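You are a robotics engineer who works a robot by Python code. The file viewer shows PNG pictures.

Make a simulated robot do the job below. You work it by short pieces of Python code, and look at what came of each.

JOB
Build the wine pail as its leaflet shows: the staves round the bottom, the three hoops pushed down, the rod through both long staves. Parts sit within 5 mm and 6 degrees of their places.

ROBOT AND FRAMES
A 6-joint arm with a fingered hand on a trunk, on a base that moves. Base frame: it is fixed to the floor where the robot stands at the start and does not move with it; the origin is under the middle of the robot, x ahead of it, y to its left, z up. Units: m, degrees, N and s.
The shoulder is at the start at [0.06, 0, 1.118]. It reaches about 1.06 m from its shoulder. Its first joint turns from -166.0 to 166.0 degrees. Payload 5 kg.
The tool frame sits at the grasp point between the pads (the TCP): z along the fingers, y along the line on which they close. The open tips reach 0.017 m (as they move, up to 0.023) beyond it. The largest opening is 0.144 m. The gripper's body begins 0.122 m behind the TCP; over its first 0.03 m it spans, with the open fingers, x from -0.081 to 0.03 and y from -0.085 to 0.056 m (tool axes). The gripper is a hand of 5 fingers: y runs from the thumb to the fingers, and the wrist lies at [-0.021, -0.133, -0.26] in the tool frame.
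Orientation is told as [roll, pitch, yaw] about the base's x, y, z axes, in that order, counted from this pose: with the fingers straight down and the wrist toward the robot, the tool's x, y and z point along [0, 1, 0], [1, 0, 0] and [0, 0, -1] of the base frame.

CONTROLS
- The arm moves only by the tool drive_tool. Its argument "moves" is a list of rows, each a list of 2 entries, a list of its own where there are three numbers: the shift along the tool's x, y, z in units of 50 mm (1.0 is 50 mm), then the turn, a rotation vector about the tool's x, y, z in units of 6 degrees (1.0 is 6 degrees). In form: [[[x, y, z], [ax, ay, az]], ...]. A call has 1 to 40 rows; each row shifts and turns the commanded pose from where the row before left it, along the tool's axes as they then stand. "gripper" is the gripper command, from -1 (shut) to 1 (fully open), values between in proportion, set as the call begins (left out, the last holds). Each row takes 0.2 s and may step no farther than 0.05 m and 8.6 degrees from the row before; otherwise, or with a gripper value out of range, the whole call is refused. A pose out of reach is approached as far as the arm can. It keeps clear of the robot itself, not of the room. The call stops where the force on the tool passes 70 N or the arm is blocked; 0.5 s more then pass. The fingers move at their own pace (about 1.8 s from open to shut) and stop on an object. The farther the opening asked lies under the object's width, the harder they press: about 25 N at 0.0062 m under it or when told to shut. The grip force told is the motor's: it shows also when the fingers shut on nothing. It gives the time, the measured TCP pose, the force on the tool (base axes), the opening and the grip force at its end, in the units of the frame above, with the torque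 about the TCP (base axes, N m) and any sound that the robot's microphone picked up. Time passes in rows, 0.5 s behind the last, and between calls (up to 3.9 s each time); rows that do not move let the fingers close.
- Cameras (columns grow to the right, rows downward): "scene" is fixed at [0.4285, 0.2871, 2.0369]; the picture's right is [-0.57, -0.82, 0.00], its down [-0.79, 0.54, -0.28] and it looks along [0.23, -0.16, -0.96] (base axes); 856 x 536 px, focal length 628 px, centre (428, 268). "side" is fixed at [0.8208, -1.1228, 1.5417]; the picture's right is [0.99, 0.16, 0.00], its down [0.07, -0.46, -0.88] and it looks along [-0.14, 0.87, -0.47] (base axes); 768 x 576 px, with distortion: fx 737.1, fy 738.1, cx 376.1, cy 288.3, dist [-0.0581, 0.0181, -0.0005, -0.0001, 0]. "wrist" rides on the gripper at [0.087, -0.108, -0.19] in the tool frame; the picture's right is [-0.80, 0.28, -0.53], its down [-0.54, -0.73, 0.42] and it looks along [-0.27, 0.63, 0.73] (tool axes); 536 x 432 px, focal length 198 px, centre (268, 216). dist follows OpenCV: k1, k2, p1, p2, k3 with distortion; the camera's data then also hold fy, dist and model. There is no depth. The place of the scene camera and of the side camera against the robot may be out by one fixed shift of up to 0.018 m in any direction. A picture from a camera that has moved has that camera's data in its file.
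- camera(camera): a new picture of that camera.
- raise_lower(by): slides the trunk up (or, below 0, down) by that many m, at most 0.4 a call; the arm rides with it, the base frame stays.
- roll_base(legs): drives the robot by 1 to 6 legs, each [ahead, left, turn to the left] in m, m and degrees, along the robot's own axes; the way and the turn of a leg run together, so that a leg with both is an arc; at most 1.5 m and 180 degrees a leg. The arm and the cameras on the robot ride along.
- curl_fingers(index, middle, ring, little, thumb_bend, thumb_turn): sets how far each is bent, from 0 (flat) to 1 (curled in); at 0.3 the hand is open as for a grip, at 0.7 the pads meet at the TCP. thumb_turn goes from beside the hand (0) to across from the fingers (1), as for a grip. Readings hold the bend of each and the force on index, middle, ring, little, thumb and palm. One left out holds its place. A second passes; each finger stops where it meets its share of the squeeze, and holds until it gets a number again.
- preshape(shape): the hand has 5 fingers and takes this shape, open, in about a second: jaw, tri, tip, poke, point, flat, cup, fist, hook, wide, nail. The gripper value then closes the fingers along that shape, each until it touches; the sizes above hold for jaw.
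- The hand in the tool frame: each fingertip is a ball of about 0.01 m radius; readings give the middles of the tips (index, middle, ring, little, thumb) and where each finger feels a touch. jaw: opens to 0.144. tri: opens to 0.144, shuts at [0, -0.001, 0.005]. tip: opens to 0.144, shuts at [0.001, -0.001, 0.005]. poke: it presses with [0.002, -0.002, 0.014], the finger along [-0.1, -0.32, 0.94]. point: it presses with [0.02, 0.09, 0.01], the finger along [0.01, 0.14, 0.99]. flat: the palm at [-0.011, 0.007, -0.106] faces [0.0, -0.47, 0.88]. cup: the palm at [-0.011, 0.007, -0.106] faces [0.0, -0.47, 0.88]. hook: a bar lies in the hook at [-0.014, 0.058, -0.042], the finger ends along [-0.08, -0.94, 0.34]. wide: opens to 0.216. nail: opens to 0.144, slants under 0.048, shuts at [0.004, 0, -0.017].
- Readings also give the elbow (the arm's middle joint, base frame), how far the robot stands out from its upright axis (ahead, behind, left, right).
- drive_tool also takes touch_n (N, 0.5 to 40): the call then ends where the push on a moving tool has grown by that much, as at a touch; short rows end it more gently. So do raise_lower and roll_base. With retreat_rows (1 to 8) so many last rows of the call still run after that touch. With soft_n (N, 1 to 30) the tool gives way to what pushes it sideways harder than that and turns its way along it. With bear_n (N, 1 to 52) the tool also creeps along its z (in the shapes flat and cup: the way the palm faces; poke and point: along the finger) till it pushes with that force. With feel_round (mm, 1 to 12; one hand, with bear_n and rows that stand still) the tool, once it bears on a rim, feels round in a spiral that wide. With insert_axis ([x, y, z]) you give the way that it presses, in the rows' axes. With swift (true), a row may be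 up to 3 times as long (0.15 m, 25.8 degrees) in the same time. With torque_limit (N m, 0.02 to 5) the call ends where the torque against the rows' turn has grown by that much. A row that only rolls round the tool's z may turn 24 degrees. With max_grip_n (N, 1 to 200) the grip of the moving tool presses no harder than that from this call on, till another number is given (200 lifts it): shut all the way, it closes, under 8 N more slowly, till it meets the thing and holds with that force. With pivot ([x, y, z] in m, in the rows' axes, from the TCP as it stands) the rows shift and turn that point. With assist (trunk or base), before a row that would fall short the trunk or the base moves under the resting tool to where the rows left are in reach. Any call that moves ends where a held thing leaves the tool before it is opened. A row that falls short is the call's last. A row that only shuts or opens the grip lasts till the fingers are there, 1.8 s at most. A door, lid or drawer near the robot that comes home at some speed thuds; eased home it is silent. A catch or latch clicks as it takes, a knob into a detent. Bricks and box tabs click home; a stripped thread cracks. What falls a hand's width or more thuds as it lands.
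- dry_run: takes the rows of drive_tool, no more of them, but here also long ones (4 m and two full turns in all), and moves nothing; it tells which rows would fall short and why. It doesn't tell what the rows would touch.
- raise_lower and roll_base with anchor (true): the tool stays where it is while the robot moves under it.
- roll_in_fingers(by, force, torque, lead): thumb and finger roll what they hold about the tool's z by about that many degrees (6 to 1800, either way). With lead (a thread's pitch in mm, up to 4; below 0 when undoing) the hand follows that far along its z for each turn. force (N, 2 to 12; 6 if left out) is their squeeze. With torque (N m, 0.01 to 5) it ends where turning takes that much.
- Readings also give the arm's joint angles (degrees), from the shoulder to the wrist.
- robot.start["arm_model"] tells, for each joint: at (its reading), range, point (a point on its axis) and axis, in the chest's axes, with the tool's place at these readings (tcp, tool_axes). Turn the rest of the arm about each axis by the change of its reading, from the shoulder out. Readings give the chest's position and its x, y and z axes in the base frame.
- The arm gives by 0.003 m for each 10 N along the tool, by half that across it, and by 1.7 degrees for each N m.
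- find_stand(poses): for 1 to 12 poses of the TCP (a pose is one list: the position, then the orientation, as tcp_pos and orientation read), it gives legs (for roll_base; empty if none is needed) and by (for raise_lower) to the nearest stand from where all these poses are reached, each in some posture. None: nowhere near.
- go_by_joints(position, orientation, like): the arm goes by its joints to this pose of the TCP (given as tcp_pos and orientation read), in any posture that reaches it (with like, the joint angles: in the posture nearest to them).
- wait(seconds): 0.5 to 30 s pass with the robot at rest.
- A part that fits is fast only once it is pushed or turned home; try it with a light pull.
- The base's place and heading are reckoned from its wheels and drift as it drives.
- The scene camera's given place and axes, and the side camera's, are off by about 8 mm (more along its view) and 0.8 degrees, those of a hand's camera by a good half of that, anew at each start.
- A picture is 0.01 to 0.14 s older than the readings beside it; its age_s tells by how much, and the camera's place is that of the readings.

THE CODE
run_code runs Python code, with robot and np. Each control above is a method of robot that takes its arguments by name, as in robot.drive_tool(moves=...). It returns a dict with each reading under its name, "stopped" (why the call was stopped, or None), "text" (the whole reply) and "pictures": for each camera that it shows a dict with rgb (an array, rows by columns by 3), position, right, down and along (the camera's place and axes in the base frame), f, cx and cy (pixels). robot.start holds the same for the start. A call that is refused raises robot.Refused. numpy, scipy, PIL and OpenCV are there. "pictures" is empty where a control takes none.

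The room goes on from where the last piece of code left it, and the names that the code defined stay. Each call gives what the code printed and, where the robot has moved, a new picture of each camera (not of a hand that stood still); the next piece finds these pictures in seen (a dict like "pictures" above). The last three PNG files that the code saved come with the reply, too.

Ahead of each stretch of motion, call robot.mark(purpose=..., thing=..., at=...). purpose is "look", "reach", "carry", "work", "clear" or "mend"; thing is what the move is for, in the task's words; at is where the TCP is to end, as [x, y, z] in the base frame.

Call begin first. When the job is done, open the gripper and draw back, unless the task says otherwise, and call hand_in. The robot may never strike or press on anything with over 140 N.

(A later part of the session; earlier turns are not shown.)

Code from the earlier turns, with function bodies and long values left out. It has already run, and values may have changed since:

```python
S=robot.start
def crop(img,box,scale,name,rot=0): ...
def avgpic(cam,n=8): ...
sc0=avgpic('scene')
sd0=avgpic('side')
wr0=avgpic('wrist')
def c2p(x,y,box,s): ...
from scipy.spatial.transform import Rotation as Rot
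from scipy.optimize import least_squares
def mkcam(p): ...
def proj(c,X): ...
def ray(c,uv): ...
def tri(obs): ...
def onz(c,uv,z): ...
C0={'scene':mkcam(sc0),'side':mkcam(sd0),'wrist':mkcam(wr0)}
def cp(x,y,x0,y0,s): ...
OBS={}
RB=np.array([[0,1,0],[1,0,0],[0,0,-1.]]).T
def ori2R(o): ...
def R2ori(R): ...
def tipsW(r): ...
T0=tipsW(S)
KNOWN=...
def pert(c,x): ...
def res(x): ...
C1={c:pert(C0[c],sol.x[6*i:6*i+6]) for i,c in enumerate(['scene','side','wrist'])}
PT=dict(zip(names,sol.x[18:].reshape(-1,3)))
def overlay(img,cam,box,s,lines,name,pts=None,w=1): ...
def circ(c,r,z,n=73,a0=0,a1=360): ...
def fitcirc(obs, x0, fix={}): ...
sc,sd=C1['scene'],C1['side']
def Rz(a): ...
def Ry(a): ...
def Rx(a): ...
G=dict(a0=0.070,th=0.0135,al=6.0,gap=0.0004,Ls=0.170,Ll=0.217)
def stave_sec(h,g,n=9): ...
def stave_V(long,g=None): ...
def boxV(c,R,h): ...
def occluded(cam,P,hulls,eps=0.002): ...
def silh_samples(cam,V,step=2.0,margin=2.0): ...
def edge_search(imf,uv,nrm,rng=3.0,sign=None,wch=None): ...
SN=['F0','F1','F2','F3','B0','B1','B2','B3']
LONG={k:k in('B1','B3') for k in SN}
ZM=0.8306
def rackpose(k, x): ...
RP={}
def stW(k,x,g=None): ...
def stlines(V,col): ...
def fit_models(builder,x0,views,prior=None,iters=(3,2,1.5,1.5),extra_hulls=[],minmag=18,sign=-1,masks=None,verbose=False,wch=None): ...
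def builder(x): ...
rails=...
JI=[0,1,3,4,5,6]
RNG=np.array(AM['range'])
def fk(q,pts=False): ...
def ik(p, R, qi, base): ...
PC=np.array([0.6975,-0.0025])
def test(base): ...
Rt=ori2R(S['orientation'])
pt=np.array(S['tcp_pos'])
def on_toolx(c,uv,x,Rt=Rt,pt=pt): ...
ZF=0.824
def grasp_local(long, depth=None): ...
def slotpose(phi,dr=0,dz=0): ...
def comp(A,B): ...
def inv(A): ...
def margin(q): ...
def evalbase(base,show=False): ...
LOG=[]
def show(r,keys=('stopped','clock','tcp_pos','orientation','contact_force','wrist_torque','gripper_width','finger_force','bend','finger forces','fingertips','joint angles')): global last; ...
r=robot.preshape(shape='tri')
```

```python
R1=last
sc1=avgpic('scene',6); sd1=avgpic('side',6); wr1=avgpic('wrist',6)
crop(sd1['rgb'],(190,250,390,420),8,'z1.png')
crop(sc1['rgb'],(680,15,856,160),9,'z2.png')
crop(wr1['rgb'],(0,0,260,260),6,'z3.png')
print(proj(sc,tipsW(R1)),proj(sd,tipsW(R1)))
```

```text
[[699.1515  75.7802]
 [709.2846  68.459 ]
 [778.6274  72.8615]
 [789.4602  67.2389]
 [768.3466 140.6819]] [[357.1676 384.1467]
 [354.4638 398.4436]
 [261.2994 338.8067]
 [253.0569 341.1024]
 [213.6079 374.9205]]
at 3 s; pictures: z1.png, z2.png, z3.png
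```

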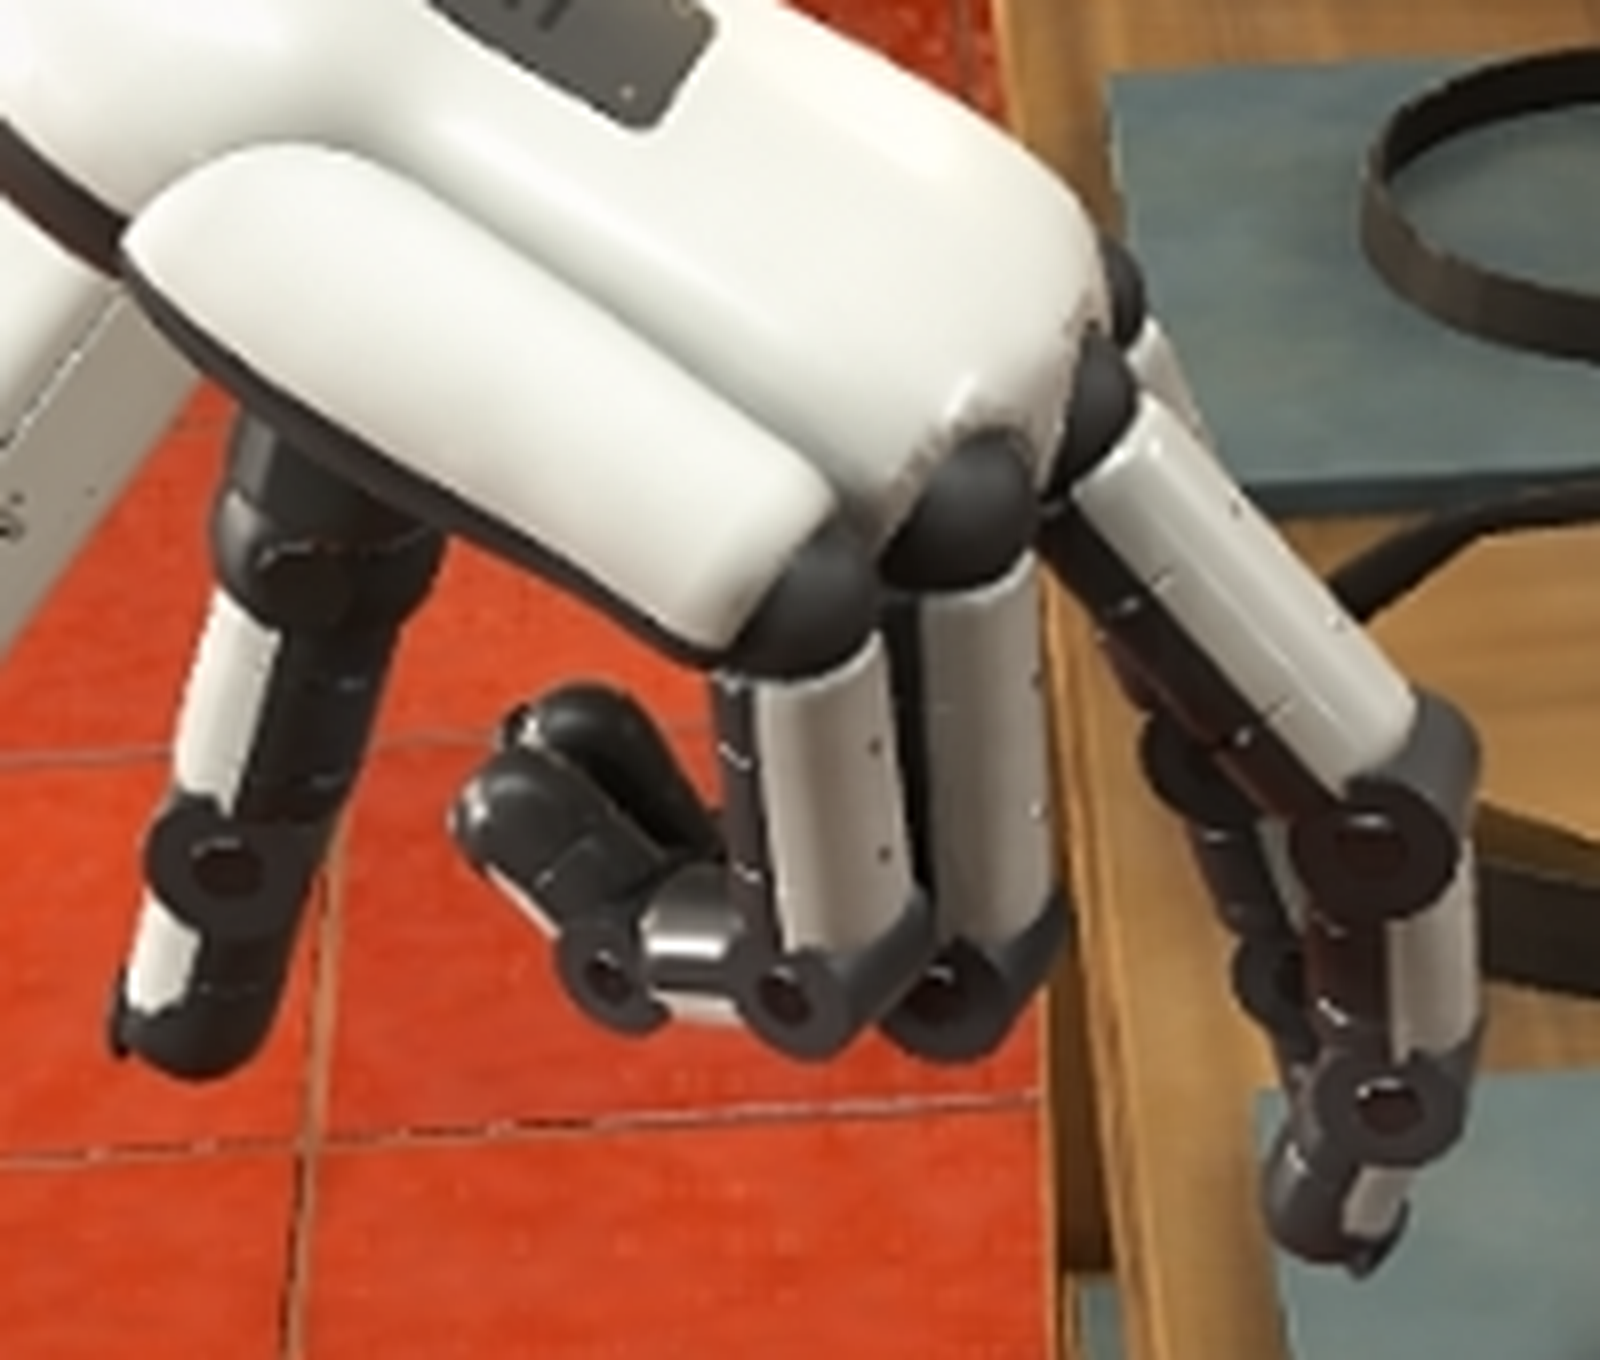

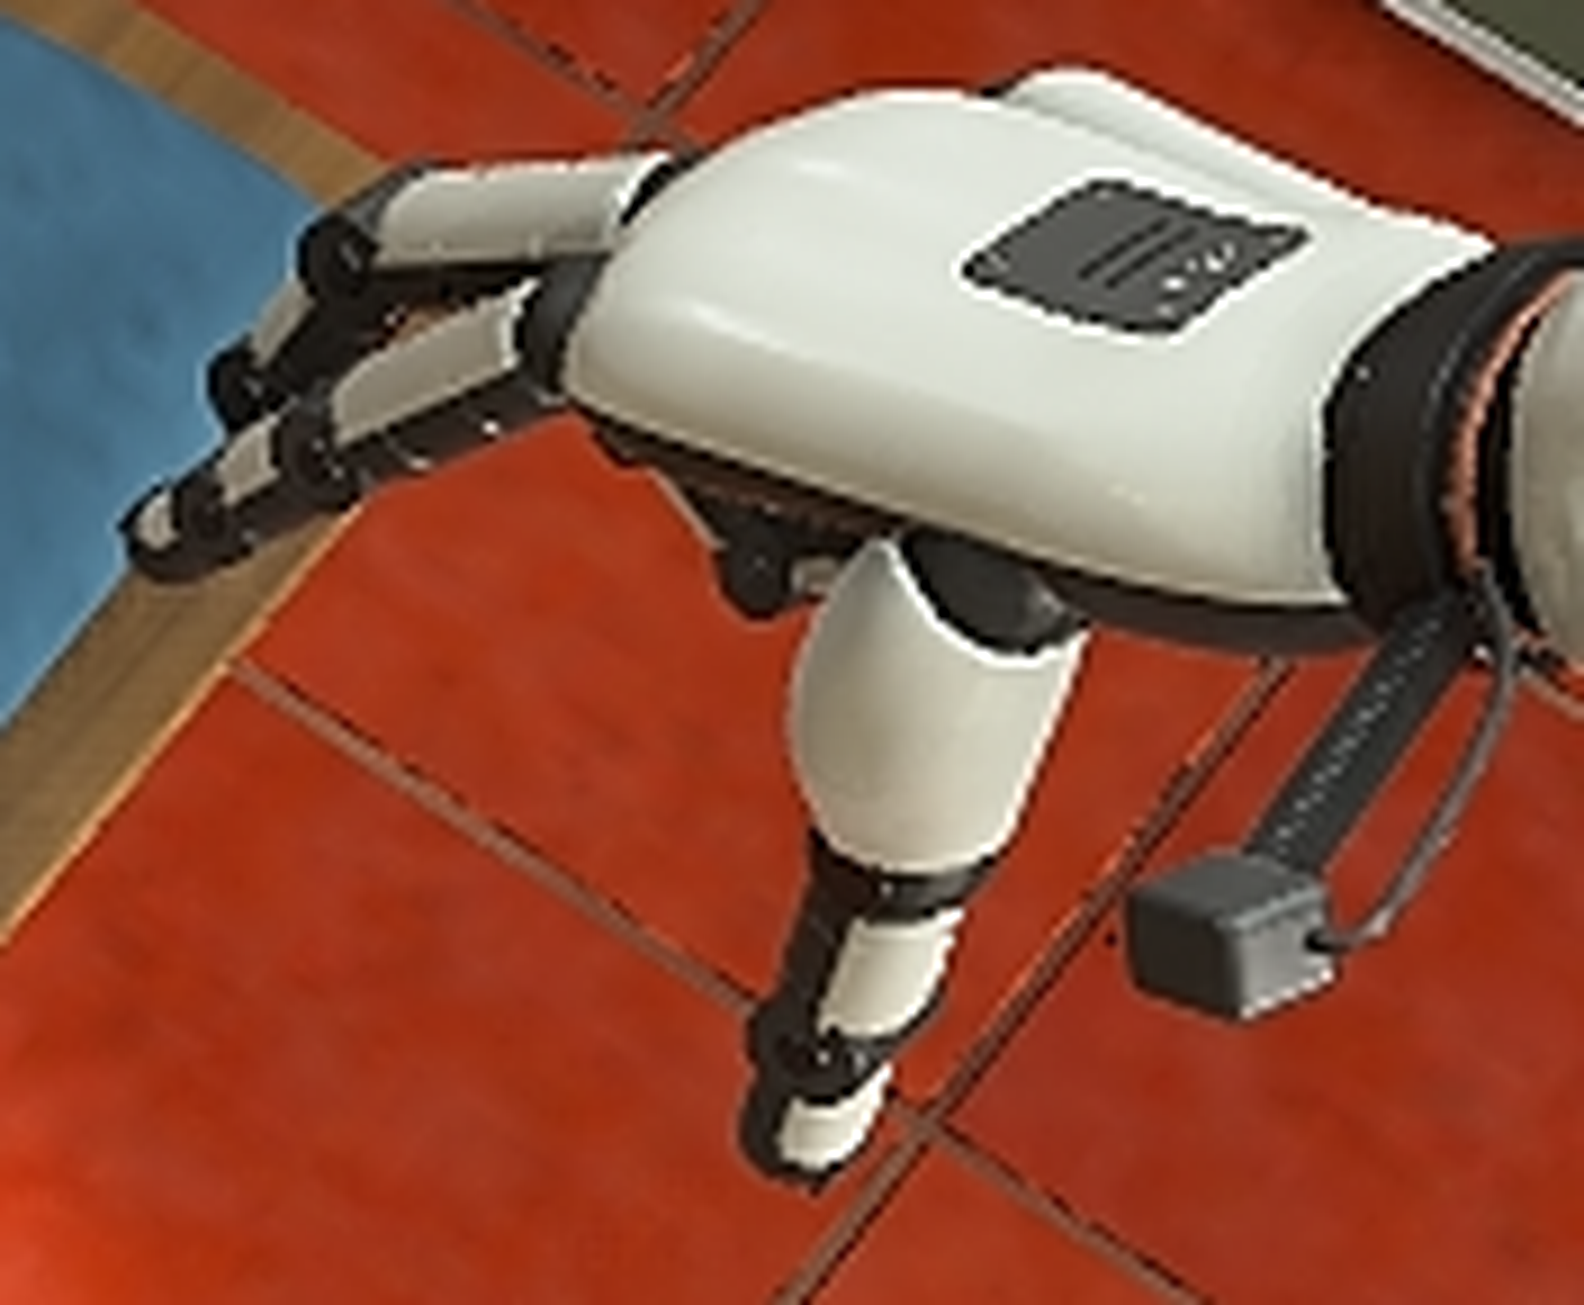

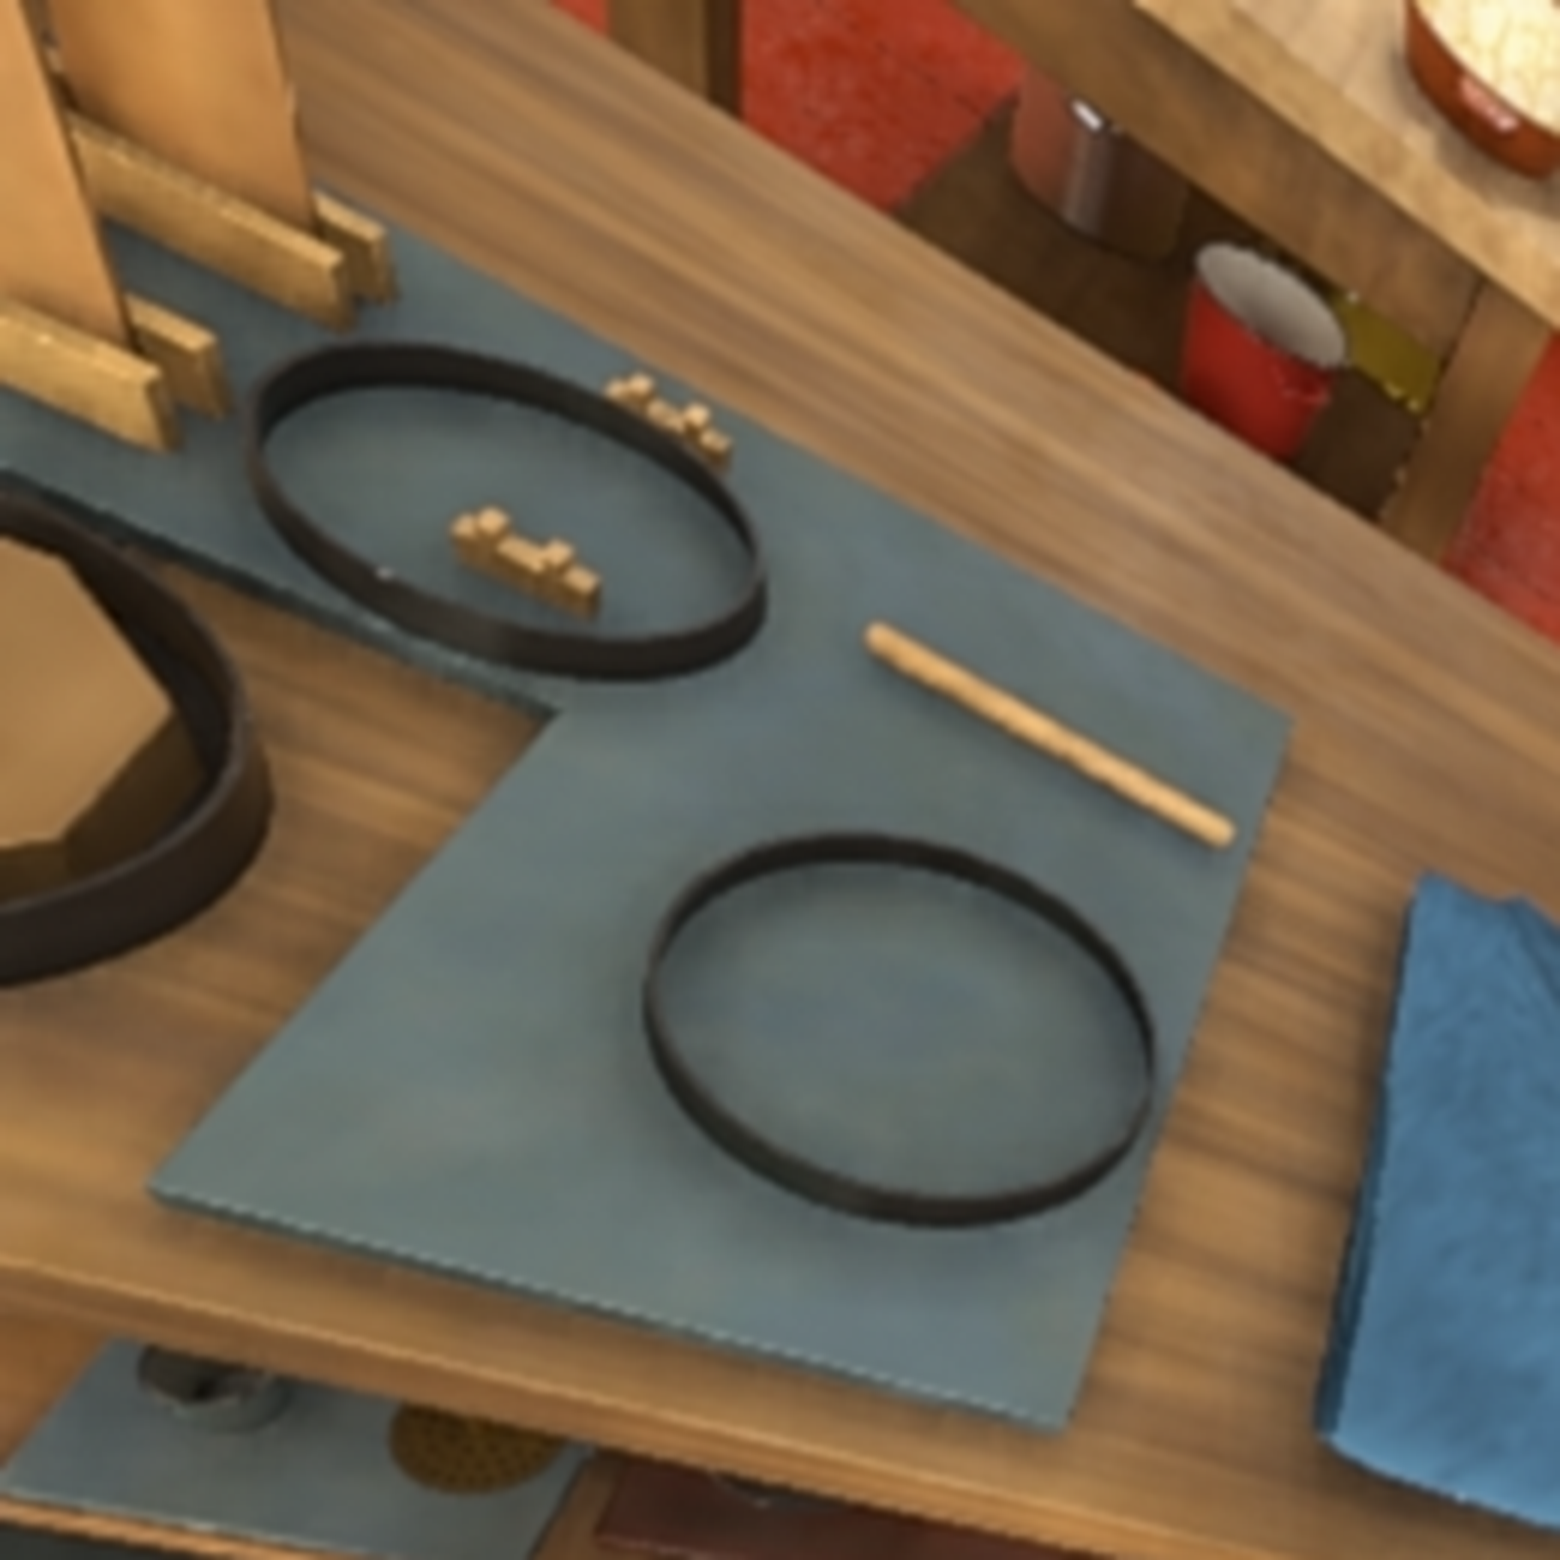

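```python
Rt1=ori2R(R1['orientation']); pt1=np.array(R1['tcp_pos'])
for nm,x,p in [('ringPIP',-0.045,(940,990)),('litPIP',-0.067,(785,995)),('litDIP',-0.063,(605,975)),('midPIP',-0.024,(1372,848)),('midDIP',-0.022,(1385,1105)),('thIP',-0.011,(228,862)),('thMCP',-0.014,(305,580)),('ringMCP',-0.037,(950,520)),('litMCP',-0.06,(800,610)),('midMCP',-0.014,(1070,430))]:
    print(nm,on_toolx(sd,cp(*p,190,250,8),x,Rt1,pt1))
# wrist mount in the tool frame (nominal)
cw=C0['wrist']; WM0=dict(cw,R=cw['R']@Rt,t=Rt.T@(cw['t']-pt)); print(WM0['R'],WM0['t'])
cw=mkcam(wr1); print(cw['R']@Rt1,Rt1.T@(cw['t']-pt1))
def wcam(WM,R,p): return dict(WM,R=WM['R']@R.T,t=p+R@WM['t'])
def camtool(pic):
    c=mkcam(pic); R=c['R'].T@WM0['R']; return R,c['t']-R@WM0['t']
WPOSE={'wrist':camtool(wr0),'w1':camtool(wr1)}
for k,v in dict(matA=(1296,717),matB=(1068,1420),matC=(150,1187),matD=(560,712),oct0=(68,560),oct7=(176,712),oct6=(65,838)).items(): OBS[k]['w1']=cp(*v,0,0,6)
OBS['railF']={'scene':cp(1418,543,225,130,7),'side':cp(400,1240,420,150,7),'w1':cp(145,381,0,0,6),'wrist':cp(643,340,0,0,6)}
OBS['railB']={'scene':cp(1166,350,225,130,7),'side':cp(753,1219,420,150,7),'w1':cp(331,270,0,0,6),'wrist':cp(745,252,0,0,6)}
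OBS['rodA']={'scene':cp(416,537,390,40,6),'side':cp(1055,368,335,320,5),'w1':cp(868,633,0,0,6),'wrist':cp(1135,557,0,0,6)}
OBS['rodB']={'scene':cp(724,262,390,40,6),'side':cp(1182,693,335,320,5),'w1':cp(1228,835,0,0,6),'wrist':cp(1412,730,0,0,6)}
T1=tipsW(R1)
KN=[(c,P,u,s,0) for c,P,u,s in KNOWN]+[('scene',T1[0],cp(168,538,680,15,9),0.7,1),('scene',T1[4],cp(800,1125,680,15,9),0.7,1),('side',T1[4],cp(198,1005,190,250,8),0.5,1),('side',T1[1],cp(1335,1192,190,250,8),0.5,1),('side',T1[2],cp(590,750,190,250,8),1,1),('side',T1[3],cp(520,815,190,250,8),1,1)]
TIPW=[(np.array(S['fingertips'][i]),cp(*p,200,130,5)) for i,p in [(0,(378,378)),(1,(443,420)),(2,(515,458)),(4,(180,1050))]]
def runBA():
    global CAM,WM,PT,sc,sd,BOFF
    names=[k for k in OBS if len(OBS[k])>1]
    X0=np.array([PT[k] if k in PT else tri([(C1[c],u) for c,u in OBS[k].items() if c in('scene','side')])[0] for k in names])
    def unpack(x):
        cs={'scene':pert(C0['scene'],x[:6]),'side':pert(C0['side'],x[6:12])}; wm=pert(WM0,x[12:18])
        Rb=Rz(np.degrees(x[20])); tb=np.r_[x[18:20],0]
        for k,(R,p) in WPOSE.items(): cs[k]=wcam(wm,Rb@R,Rb@p+tb) if k=='wrist' else wcam(wm,R,p)
        return cs,wm,Rb,tb
    def res(x):
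        cs,wm,Rb,tb=unpack(x); X=x[21:].reshape(-1,3); r=[]
        for c in cs:
            idx=[i for i,k in enumerate(names) if c in OBS[k]]
            if idx: r+=list(((proj(cs[c],X[idx])-np.array([OBS[names[i]][c] for i in idx]))/0.4).ravel())
        for c,P,u,s,new in KN: r+=list((proj(cs[c],P if new else Rb@P+tb)[0]-u)/s)
        for P,u in TIPW: r+=list((proj(wm,P)[0]-u)/1.0)
        r+=list(x[0:3]/0.009)+list(x[3:6]/0.010)+list(x[6:9]/0.009)+list(x[9:12]/0.010)+list(x[12:15]/0.005)+list(x[15:18]/0.003)+list(x[18:21]/0.003)
        for pre in ['mat','oct']:
            z=np.array([P[2] for k,P in zip(names,X) if k.startswith(pre)]); r+=list((z-z.mean())/0.0003)
        return np.array(r)
    s=least_squares(res,np.r_[np.zeros(21),X0.ravel()],loss='soft_l1',f_scale=2,x_scale=0.01)
    CAM,WM,Rb,tb=unpack(s.x); sc,sd=CAM['scene'],CAM['side']; old=PT; PT=dict(zip(names,s.x[21:].reshape(-1,3)))
    print(s.x[:18].reshape(3,6),s.x[18:21],'rms',np.sqrt(np.mean(s.fun**2)))
    O=np.array([PT['oct%d'%i] for i in range(8)]); c=O.mean(0); d=O-c
    print('oct',c,np.linalg.norm(d,axis=1).mean(),np.mean([((np.degrees(np.arctan2(d[i,1],d[i,0]))-45*i+180)%360)-180 for i in range(8)])+22.5)
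    for k in ['matA','matG','B1_0','B3_0']: print(k,PT[k],PT[k]-old[k])
    print([np.round(proj(CAM[c],P if new else Rb@P+tb)[0]-u,1) for c,P,u,s_,new in KN],[np.round(proj(WM,P)[0]-u,1) for P,u in TIPW])
runBA()
```

```text
ringPIP [-0.045   0.04   -0.0435]
litPIP [-0.067   0.0262 -0.0561]
litDIP [-0.063   0.0016 -0.0536]
midPIP [-0.024   0.0925 -0.0572]
midDIP [-0.022   0.0936 -0.0155]
thIP [-0.011  -0.0694 -0.029 ]
thMCP [-0.014  -0.0526 -0.0772]
ringMCP [-0.037   0.0421 -0.1086]
litMCP [-0.06    0.0291 -0.1079]
midMCP [-0.014   0.0522 -0.1096]
[[-0.7969  0.2842 -0.5331]
 [-0.5419 -0.7264  0.4227]
 [-0.2671  0.6258  0.7329]] [ 0.0898 -0.1075 -0.1899]
[[-0.7958  0.2855 -0.5341]
 [-0.5425 -0.7281  0.4191]
 [-0.2692  0.6232  0.7343]] [ 0.0888 -0.1071 -0.1892]
[[-0.0027  0.0114  0.0106  0.0089  0.001  -0.0103]
 [ 0.0011 -0.0041  0.0002  0.0093  0.0031 -0.0009]
 [ 0.002  -0.0001 -0.0056 -0.006   0.0019  0.0019]] [-0.0006  0.0002 -0.0025] rms 0.9043224946204143
oct [ 0.6969 -0.0044  0.8504] 0.072314553289162 20.801828828400687
matA [ 1.0959 -0.2611  0.8306] [-0.0027 -0.0015  0.    ]
matG [0.4995 0.3147 0.8307] [ 0.0009 -0.0023  0.0001]
B1_0 [0.945  0.1782 1.0472] [-0.0008 -0.0032 -0.0004]
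B3_0 [0.8976 0.3482 1.0459] [ 0.     -0.0037 -0.0008]
[array([ 1.5, -0.4]), array([1.6, 0.3]), array([-0.6,  1.6]), array([0.5, 2.1]), array([-0.8,  1. ]), array([0.1, 0.1]), array([-0.6,  0.1]), array([0.4, 0.3]), array([-0.2,  0.2]), array([-0.4, -4. ]), array([ 0.2, -9.7])] [array([-1., -0.]), array([-0.7,  1. ]), array([ 0.2, -0. ]), array([ 0.6, -1.5])]
at 3 s; pictures: none, as the robot has not moved
```

```python
KN=KN[:-2]; runBA()
def refit_rack():
    x0=np.r_[15.9,1.4,np.concatenate([RP[k][:2] for k in SN])]
    b=lambda x:[stW(k,[x[2+2*i],x[3+2*i],ZM,x[0],x[1],0],GV) for i,k in enumerate(SN)]
    x,s,_=fit_models(b,x0,[(sc,sc0['rgb'].astype(float)),(sd,sd0['rgb'].astype(float))],extra_hulls=rails,verbose=True,wch=[1,0,-1]); print(x)
    for i,k in enumerate(SN): RP[k]=np.array([x[2+2*i],x[3+2*i],ZM,x[0],x[1],0])
GV=dict(G,a0=0.0728,th=0.0138)
refit_rack()
def P6(T,near=None):
    o=R2ori(T[0])
    if near is not None: o[2]+=360*np.round((near-o[2])/360)
    return np.r_[T[1],o]
def T6(v): return ori2R(v[3:6]),np.array(v[:3],float)
CMD=np.r_[last['tcp_pos'],0,0,0.]
def path(way,blend=0.04,vmax=0.04,wmax=8.0,acc=0.016,vend=0.0):
    W=np.array(way,float); sc6=np.r_[1,1,1,[vmax/wmax]*3]
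    def dist(a,b): d=(b-a)*sc6; return max(np.linalg.norm(d[:3]),np.linalg.norm(d[3:]))
    bl=blend if hasattr(blend,'__len__') else [blend]*(len(W)-2)
    pts=[W[0]]
    for i in range(1,len(W)-1):
        a,b,c=W[i-1],W[i],W[i+1]; la,lc=dist(a,b),dist(b,c)
        fa=min(0.5 if i>1 else 0.9,bl[i-1]/max(la,1e-9)); fc=min(0.5 if i<len(W)-2 else 0.9,bl[i-1]/max(lc,1e-9))
        p0=b+(a-b)*fa; p2=b+(c-b)*fc
        for t in np.linspace(0,1,12): pts.append((1-t)**2*p0+2*t*(1-t)*b+t*t*p2)
    pts.append(W[-1]); pts=np.array(pts)
    s=np.r_[0,np.cumsum([dist(a,b) for a,b in zip(pts[:-1],pts[1:])])]; L=s[-1]
    for n in range(1,400):
        k=np.arange(n); st=np.minimum(vmax,np.minimum((k+0.6)*acc,vend+(n-k-0.4)*acc))
        if st.sum()>=L: break
    ss=np.cumsum(st)*L/st.sum()
    return np.array([[np.interp(q,s,pts[:,j]) for j in range(6)] for q in ss])
def rows_of(start,poses):
    R,p=T6(start); rows=[]
    for v in poses:
        R2,p2=T6(v); rows.append([list(map(float,R.T@(p2-p)/0.05)),list(map(float,np.degrees(Rot.from_matrix(R.T@R2).as_rotvec())/6))]); R,p=R2,p2
    return rows
def meas6(r,near): 
    v=np.r_[r['tcp_pos'],r['orientation']]; v[5]+=360*np.round((near-v[5])/360); return v
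def basenow(): c=last['chest position']; return [c[0],c[1],0.0,c[2]]
def qcheck(poses,q=None,every=1):
    q=np.array(last['joint angles']) if q is None else q; Q=[];E=[]
    for v in poses[::every]:
        R,p=T6(v); q,e=ik(p,R,q,basenow()); Q.append(q);E.append(e)
    Q=np.array(Q); print('q min',Q.min(0).round(0),'max',Q.max(0).round(0),'maxstep',abs(np.diff(Q,axis=0)).max(0).round(0) if len(Q)>1 else '','err',round(max(E),1)); return Q
def brief(r):
    global last
    last=r; LOG.append({k:v for k,v in r.items() if k!='pictures'})
    print('t',r['clock'],'stop',r['stopped'],'| tcp',r['tcp_pos'],r['orientation'],'| F',r['contact_force'],'T',r['wrist_torque'],'| w',r['gripper_width'],'grip',r['finger_force'],r['finger forces'],'| q',r['joint angles'])
    for k in r:
        if k not in S: print('  ',k,':',r[k])
def run(poses,**kw):
    global CMD
    rows=rows_of(CMD,poses)
    for i in range(0,len(rows),40):
        r=robot.drive_tool(moves=rows[i:i+40],**kw); brief(r)
        if r['stopped']: CMD=meas6(r,poses[min(i+39,len(poses)-1)][5]); return r
    CMD=np.array(poses[-1]); print('  meas-cmd',((meas6(r,CMD[5])-CMD)*[1000,1000,1000,1,1,1]).round(1))
    return r
def gv(w): return 2*w/0.144-1
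g=P6(comp(rackpose('B1',RP['B1']),grasp_local(True)))
pre=P6(comp(T6(g),(np.eye(3),np.array([0,0,-0.065]))))
print(g,pre)
ps=path([CMD,np.r_[0.86,0.02,1.12,0,6,12],pre],blend=0.15)
qcheck(ps); print(len(ps), robot.dry_run(moves=rows_of(CMD,ps))['text'])
```

```text
[[-0.0027  0.0108  0.0114  0.0092  0.0003 -0.0125]
 [-0.0002 -0.0034  0.0008  0.0093  0.0043 -0.0036]
 [ 0.0017  0.0003 -0.0049 -0.0063  0.002   0.0021]] [-0.0003 -0.0001 -0.0023] rms 0.6902961497952496
oct [ 0.6963 -0.0052  0.8508] 0.07216714735865994 20.8479896686256
matA [ 1.0945 -0.2611  0.8311] [-0.0014 -0.      0.0005]
matG [0.499  0.3132 0.8312] [-0.0004 -0.0015  0.0006]
B1_0 [0.9437 0.1774 1.0473] [-0.0013 -0.0008  0.0001]
B3_0 [0.8961 0.3469 1.0462] [-0.0014 -0.0013  0.0003]
[array([ 1.5, -0.4]), array([1.5, 0.1]), array([-0.9,  1.2]), array([0.5, 1.6]), array([-0.8,  0.6]), array([0., 0.]), array([-0.6,  0.1]), array([ 0.2, -0.2]), array([-0. , -0.1])] [array([-0.9, -0.1]), array([-0.6,  1. ]), array([ 0.2, -0.1]), array([ 0.5, -1.5])]
n [226, 188] med px 0.08431393224406519
[16.8589  1.4417  0.8422  0.0778  0.8188  0.1623  0.7945  0.2468  0.7708  0.3311  0.9334  0.1037  0.9105  0.1883  0.8847  0.2726  0.8625  0.3571]
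[ 0.9285  0.1937  1.0122  0.      7.9417 16.8589] [ 0.9371  0.1963  1.0766  0.      7.9417 16.8589]
q min [-16.   5.   0.  62. -16.  50. -96.] max [ 59.  37.   0. 106.  22.  63. -18.] maxstep [5. 5. 0. 6. 3. 2. 6.] err 0.0
21 every row is in reach
fingertips at the last pose, as now bent (base frame): [[1.011, 0.232, 1.062], [1.019, 0.208, 1.06], [0.949, 0.163, 1.153], [0.952, 0.147, 1.16], [0.859, 0.173, 1.086]]
at 3 s; pictures: scene, wrist, side
```

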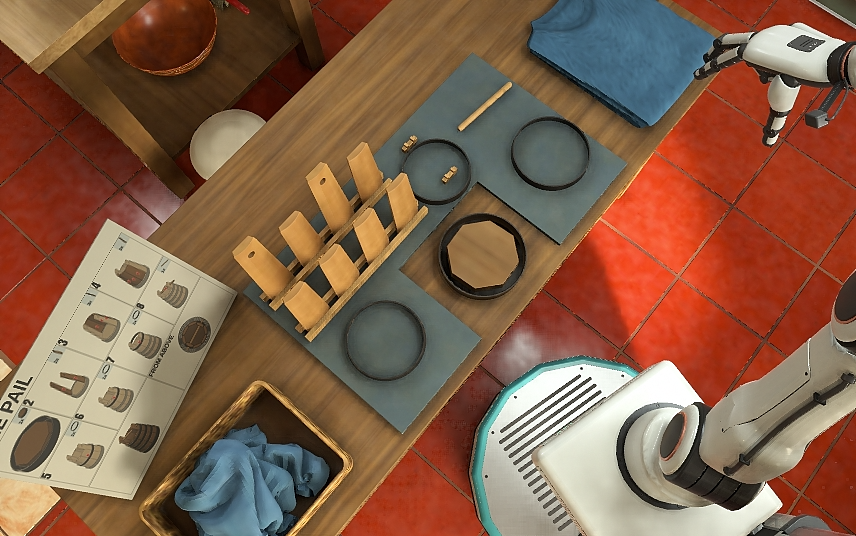

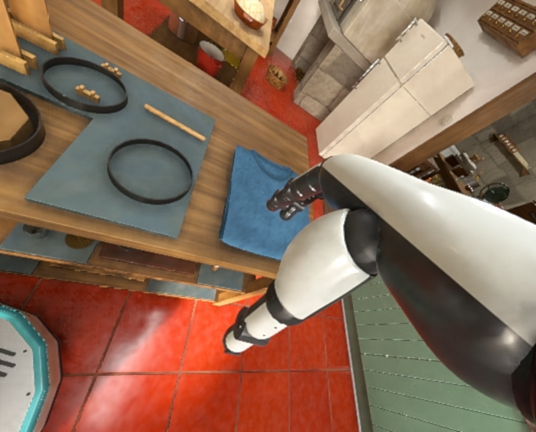

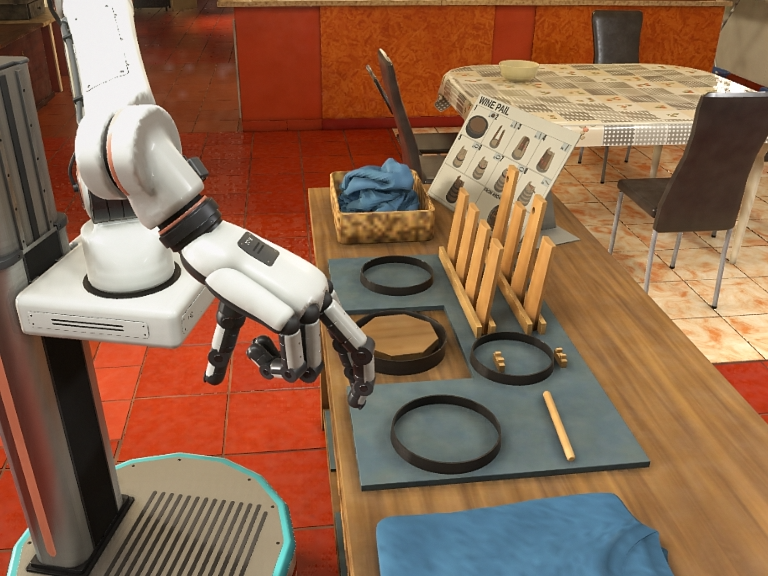

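```python
for k in SN: RP[k][3]=16.2
g=P6(comp(rackpose('B1',RP['B1']),grasp_local(True)))
pre=P6(comp(T6(g),(np.eye(3),np.array([0,0,-0.07]))))
robot.mark(purpose='reach',thing='first long stave',at=list(g[:3]))
ps=path([CMD,np.r_[0.90,0.10,1.13,0,7,14],pre],blend=0.12)
r=run(ps,gripper=gv(0.05)); print(r['fingertips'],r['bend'],r['chest position'])
R2=last
sc2=avgpic('scene',3); sd2=avgpic('side',3); wr2=avgpic('wrist',3)
cw=wcam(WM,*camtool(wr2))
L=sum([stlines(stW(k,RP[k]),'blue') for k in SN],[])
overlay(wr2['rgb'],cw,(0,60,400,432),4,L,'z1.png',pts=[(tipsW(R2),'red')])
overlay(sd2['rgb'],sd,(480,110,600,230),8,stlines(stW('B1',RP['B1']),'blue'),'z2.png',pts=[(tipsW(R2),'red')])
```

```text
t 7.3 stop None | tcp [0.9408, 0.1969, 1.083] [-0.1, 8.3, 15.8] | F [0.1, 0.1, 1.5] T [-0.01, -0.02, -0.03] | w 0.0497 grip 0.2 [0.0, 0.0, 0.0, 0.0, 0.1, 0.1] | q [-15.8, 37.3, 0.0, 60.1, -17.1, 63.1, -17.1]
   joints allow a turn about the tool's z of : [60.0, -50.0]
  meas-cmd [ 3.   0.7  1.5 -0.1  0.4 -0.4]
[[0.0121, 0.0349, 0.0066], [-0.014, 0.0348, 0.0056], [-0.0359, -0.0096, -0.0791], [-0.0515, -0.0121, -0.0874], [0.0, -0.0354, 0.0037]] [0.56, 0.56, 0.95, 0.96, 0.56, 1.0] [0.1621, -0.0282, 1.1167]
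at 7 s; pictures: scene, wrist, side, z1.png, z2.png
```

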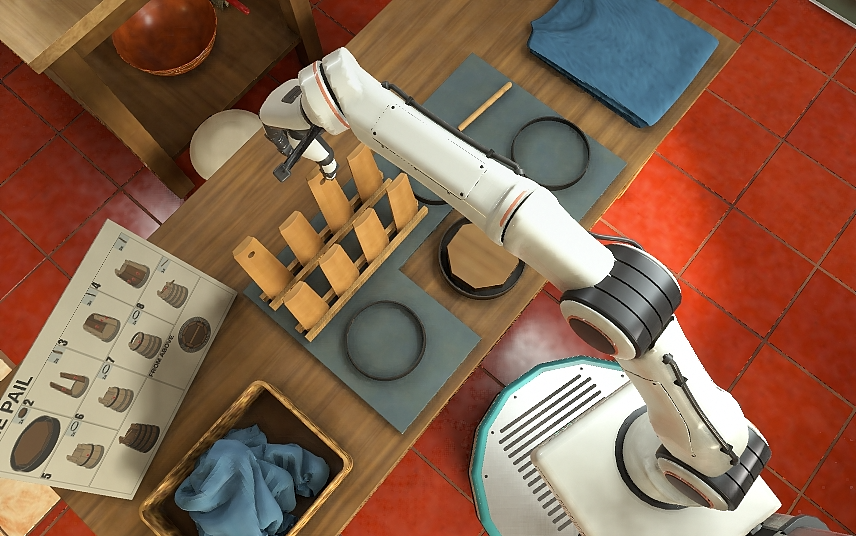

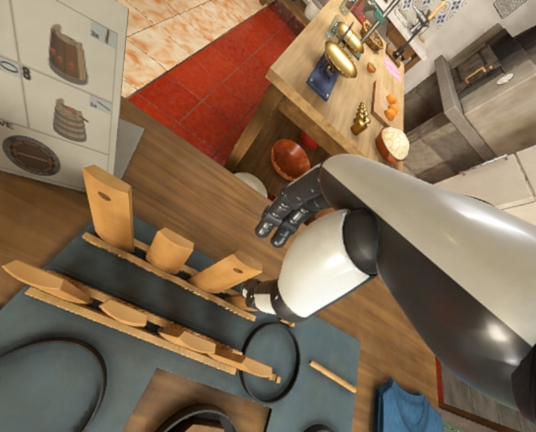

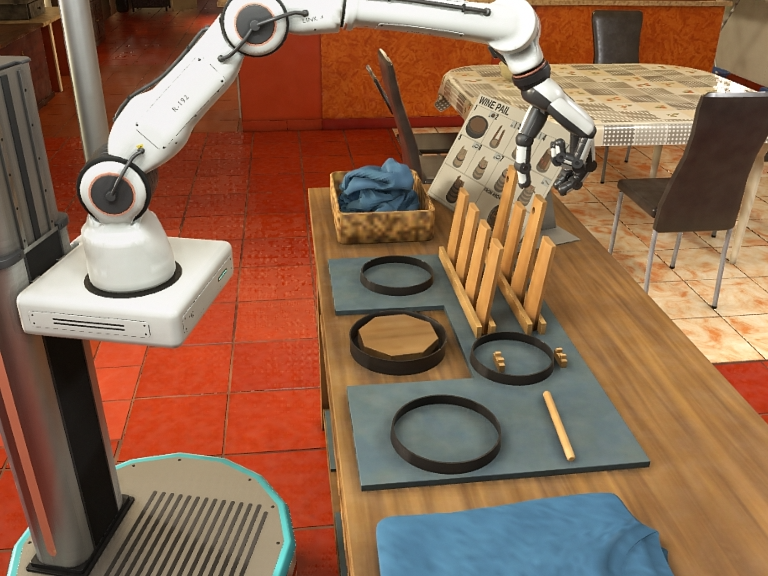

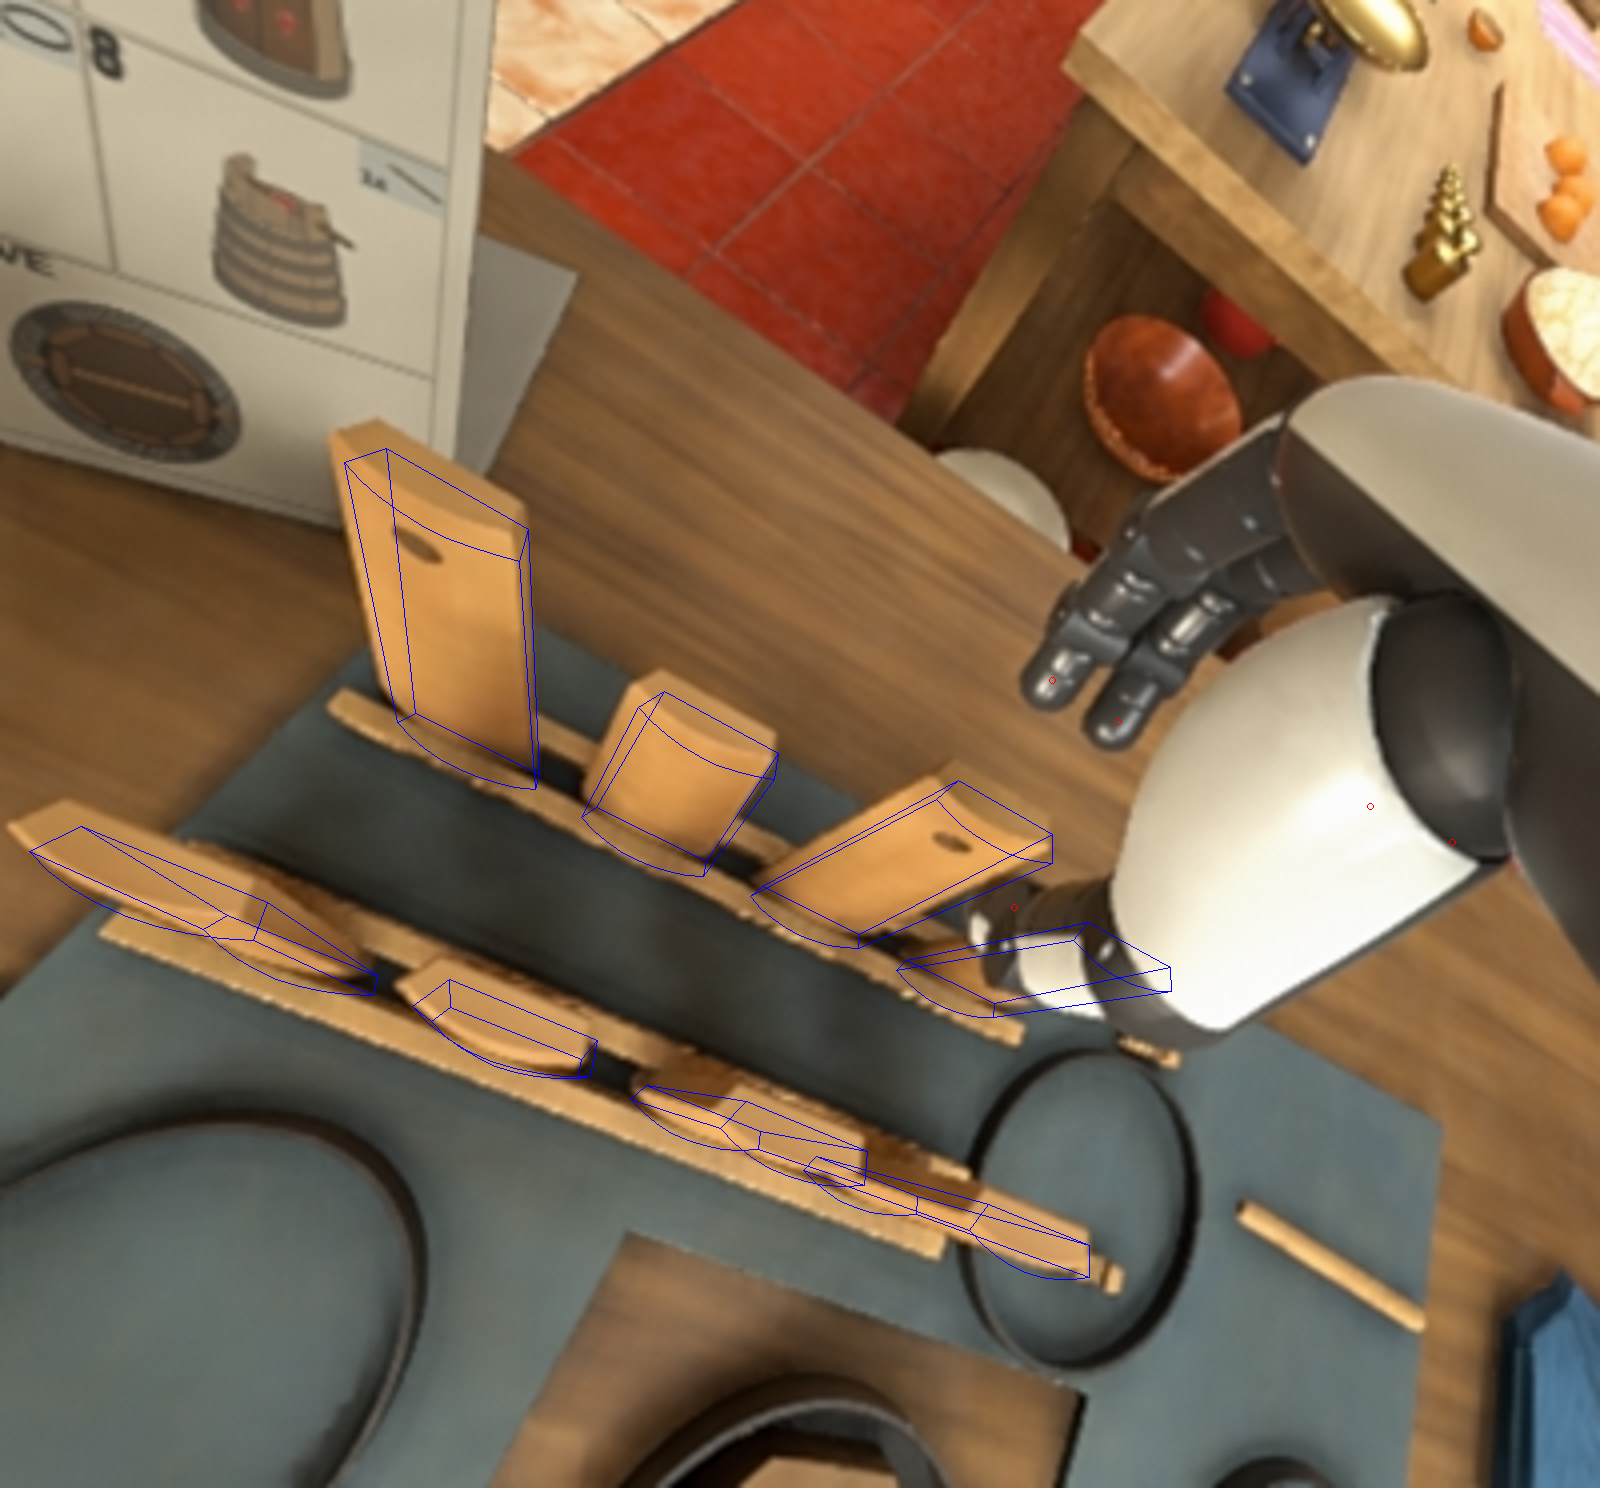

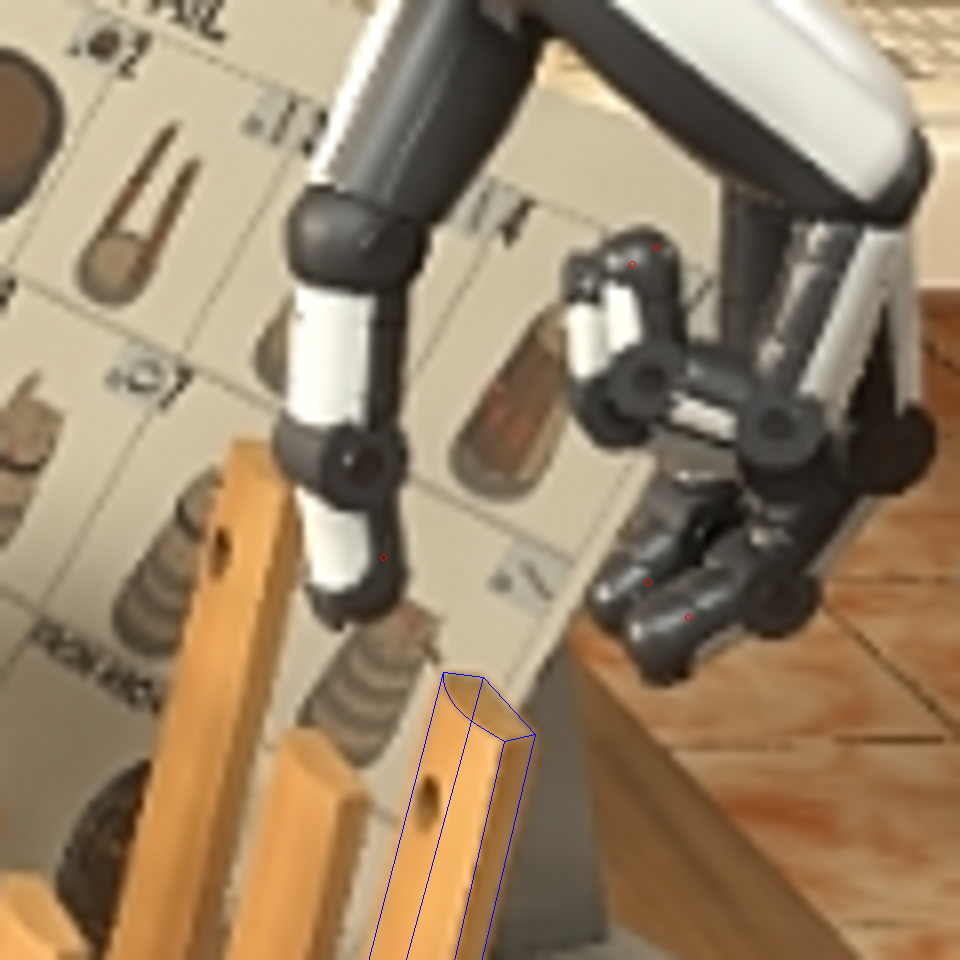

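```python
WPOSE['w2']=camtool(wr2)
for k,v in dict(B3_0=(524,504),B3_1=(378,419),B3_3=(330,433),B2_1=(660,668),B2_3=(630,683),B2_0=(776,732),B1_1=(953,763),B1_0=(1053,820),F3_1=(67,800),F3_3=(7,827),F3_0=(250,875),F2_1=(437,955),F2_3=(395,985),matE=(625,1232),matD=(1083,1393),matA=(1445,1130),rodA=(1242,1213),rodB=(1422,1325)).items(): OBS[k]['w2']=cp(*v,0,60,4)
T2=tipsW(R2)
KN+=[('side',T2[4],cp(358,577,480,110,8),0.5,1),('side',T2[1],cp(662,635,480,110,8),0.5,1),('side',T2[0],cp(628,595,480,110,8),0.7,1)]
TIPW+=[(np.array(R2['fingertips'][0]),cp(1050,682,0,60,4)),(np.array(R2['fingertips'][1]),cp(1113,720,0,60,4))]
runBA()
print(P6(WPOSE['w2']),R2['tcp_pos'],R2['orientation'])
for r_ in (S,R1,R2):
    p,R=fk(np.array(r_['joint angles'])); Rc=np.array(r_['chest axes']).T
    print(P6((Rc@R,Rc@p+r_['chest position']))-np.r_[r_['tcp_pos'],r_['orientation']])
for c in ['wrist','w1','w2']:
    print(c,{k:tuple((proj(CAM[c],PT[k])[0]-OBS[k][c]).round(1).tolist()) for k in PT if c in OBS[k]})
crop(sc2['rgb'],(250,60,380,220),7,'z1.png')
print(proj(sc,T2))
```

```text
[[-0.0018  0.0147  0.0092  0.0064  0.0037 -0.0003]
 [-0.0015 -0.0064  0.0021  0.0087 -0.0035  0.0005]
 [-0.0027  0.0041 -0.0064 -0.0081  0.0022  0.0017]] [-0.0018  0.0005 -0.0032] rms 0.8110403169378243
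oct [ 0.6982 -0.0004  0.8496] 0.07298500943621146 20.845342564649
matA [ 1.1    -0.2589  0.8295] [ 0.0055  0.0022 -0.0016]
matG [0.4993 0.3219 0.8295] [ 0.0002  0.0087 -0.0017]
B1_0 [0.948  0.1827 1.0493] [0.0043 0.0053 0.0021]
B3_0 [0.9009 0.3542 1.048 ] [0.0048 0.0073 0.0018]
[array([ 1.4, -0.8]), array([2. , 0.5]), array([-0.5,  1.1]), array([-0. ,  1.5]), array([-1.5,  0.4]), array([0.2, 0.4]), array([-0.9, -0.3]), array([ 1. , -0.2]), array([-0.5, -0.2]), array([ 1. , -0.5]), array([ 0.8, -0.2]), array([0.2, 0.5])] [array([-1.4,  0.3]), array([-1. ,  1.4]), array([-0.1,  0.3]), array([-0.7, -0.8]), array([-0.4,  0.6]), array([0.7, 1.4])]
[ 0.9395  0.1967  1.0837 -0.0341  8.3709 15.9091] [0.9408, 0.1969, 1.083] [-0.1, 8.3, 15.8]
[-0.0012  0.0008  0.0005  0.0038  0.0737 -0.0139]
[ 0.0011  0.0007  0.0009 -0.122   0.0224 -0.0053]
[-0.0017  0.0008 -0.0004 -0.031   0.0673  0.0085]
wrist {'oct0': (0.2, 0.5), 'oct1': (-0.3, 0.3), 'oct2': (0.6, -0.1), 'oct3': (0.1, 0.0), 'oct4': (-0.1, -0.3), 'oct5': (-0.5, 0.6), 'oct6': (0.0, -0.1), 'oct7': (-0.1, 0.6), 'matA': (0.0, -0.3), 'matB': (-0.0, 0.2), 'matC': (-0.0, -0.2), 'matD': (-0.1, 0.6), 'matE': (-0.0, -0.0), 'railF': (-0.0, -0.0), 'railB': (-0.3, 0.2), 'rodA': (0.2, -0.0), 'rodB': (0.2, 0.2)}
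w1 {'oct0': (-0.4, -0.1), 'oct6': (-0.3, 0.1), 'oct7': (0.1, -0.6), 'matA': (0.4, -0.1), 'matB': (-0.4, 0.6), 'matC': (0.1, -0.4), 'matD': (-0.1, -0.7), 'railF': (0.0, -0.0), 'railB': (0.1, -0.7), 'rodA': (0.9, 0.2), 'rodB': (0.7, -0.1)}
w2 {'matA': (0.1, -0.5), 'matD': (0.9, 0.9), 'matE': (0.1, 0.0), 'F2_1': (0.3, 0.3), 'F2_3': (0.4, 0.0), 'F3_0': (0.2, 0.1), 'F3_1': (-0.1, -0.2), 'F3_3': (0.1, -0.2), 'B1_0': (-0.1, -0.1), 'B1_1': (-0.2, -0.5), 'B2_0': (-0.3, 0.2), 'B2_1': (-0.0, 0.1), 'B2_3': (0.4, 0.2), 'B3_0': (-0.3, 0.0), 'B3_1': (-0.2, -0.1), 'B3_3': (0.0, -0.0), 'rodA': (-0.2, -0.3), 'rodB': (-0.3, -0.2)}
[[294.7876 156.1287]
 [305.2271 145.1819]
 [318.0011 120.1106]
 [324.4574 110.9133]
 [328.1753 171.81  ]]
at 7 s; pictures: z1.png
```

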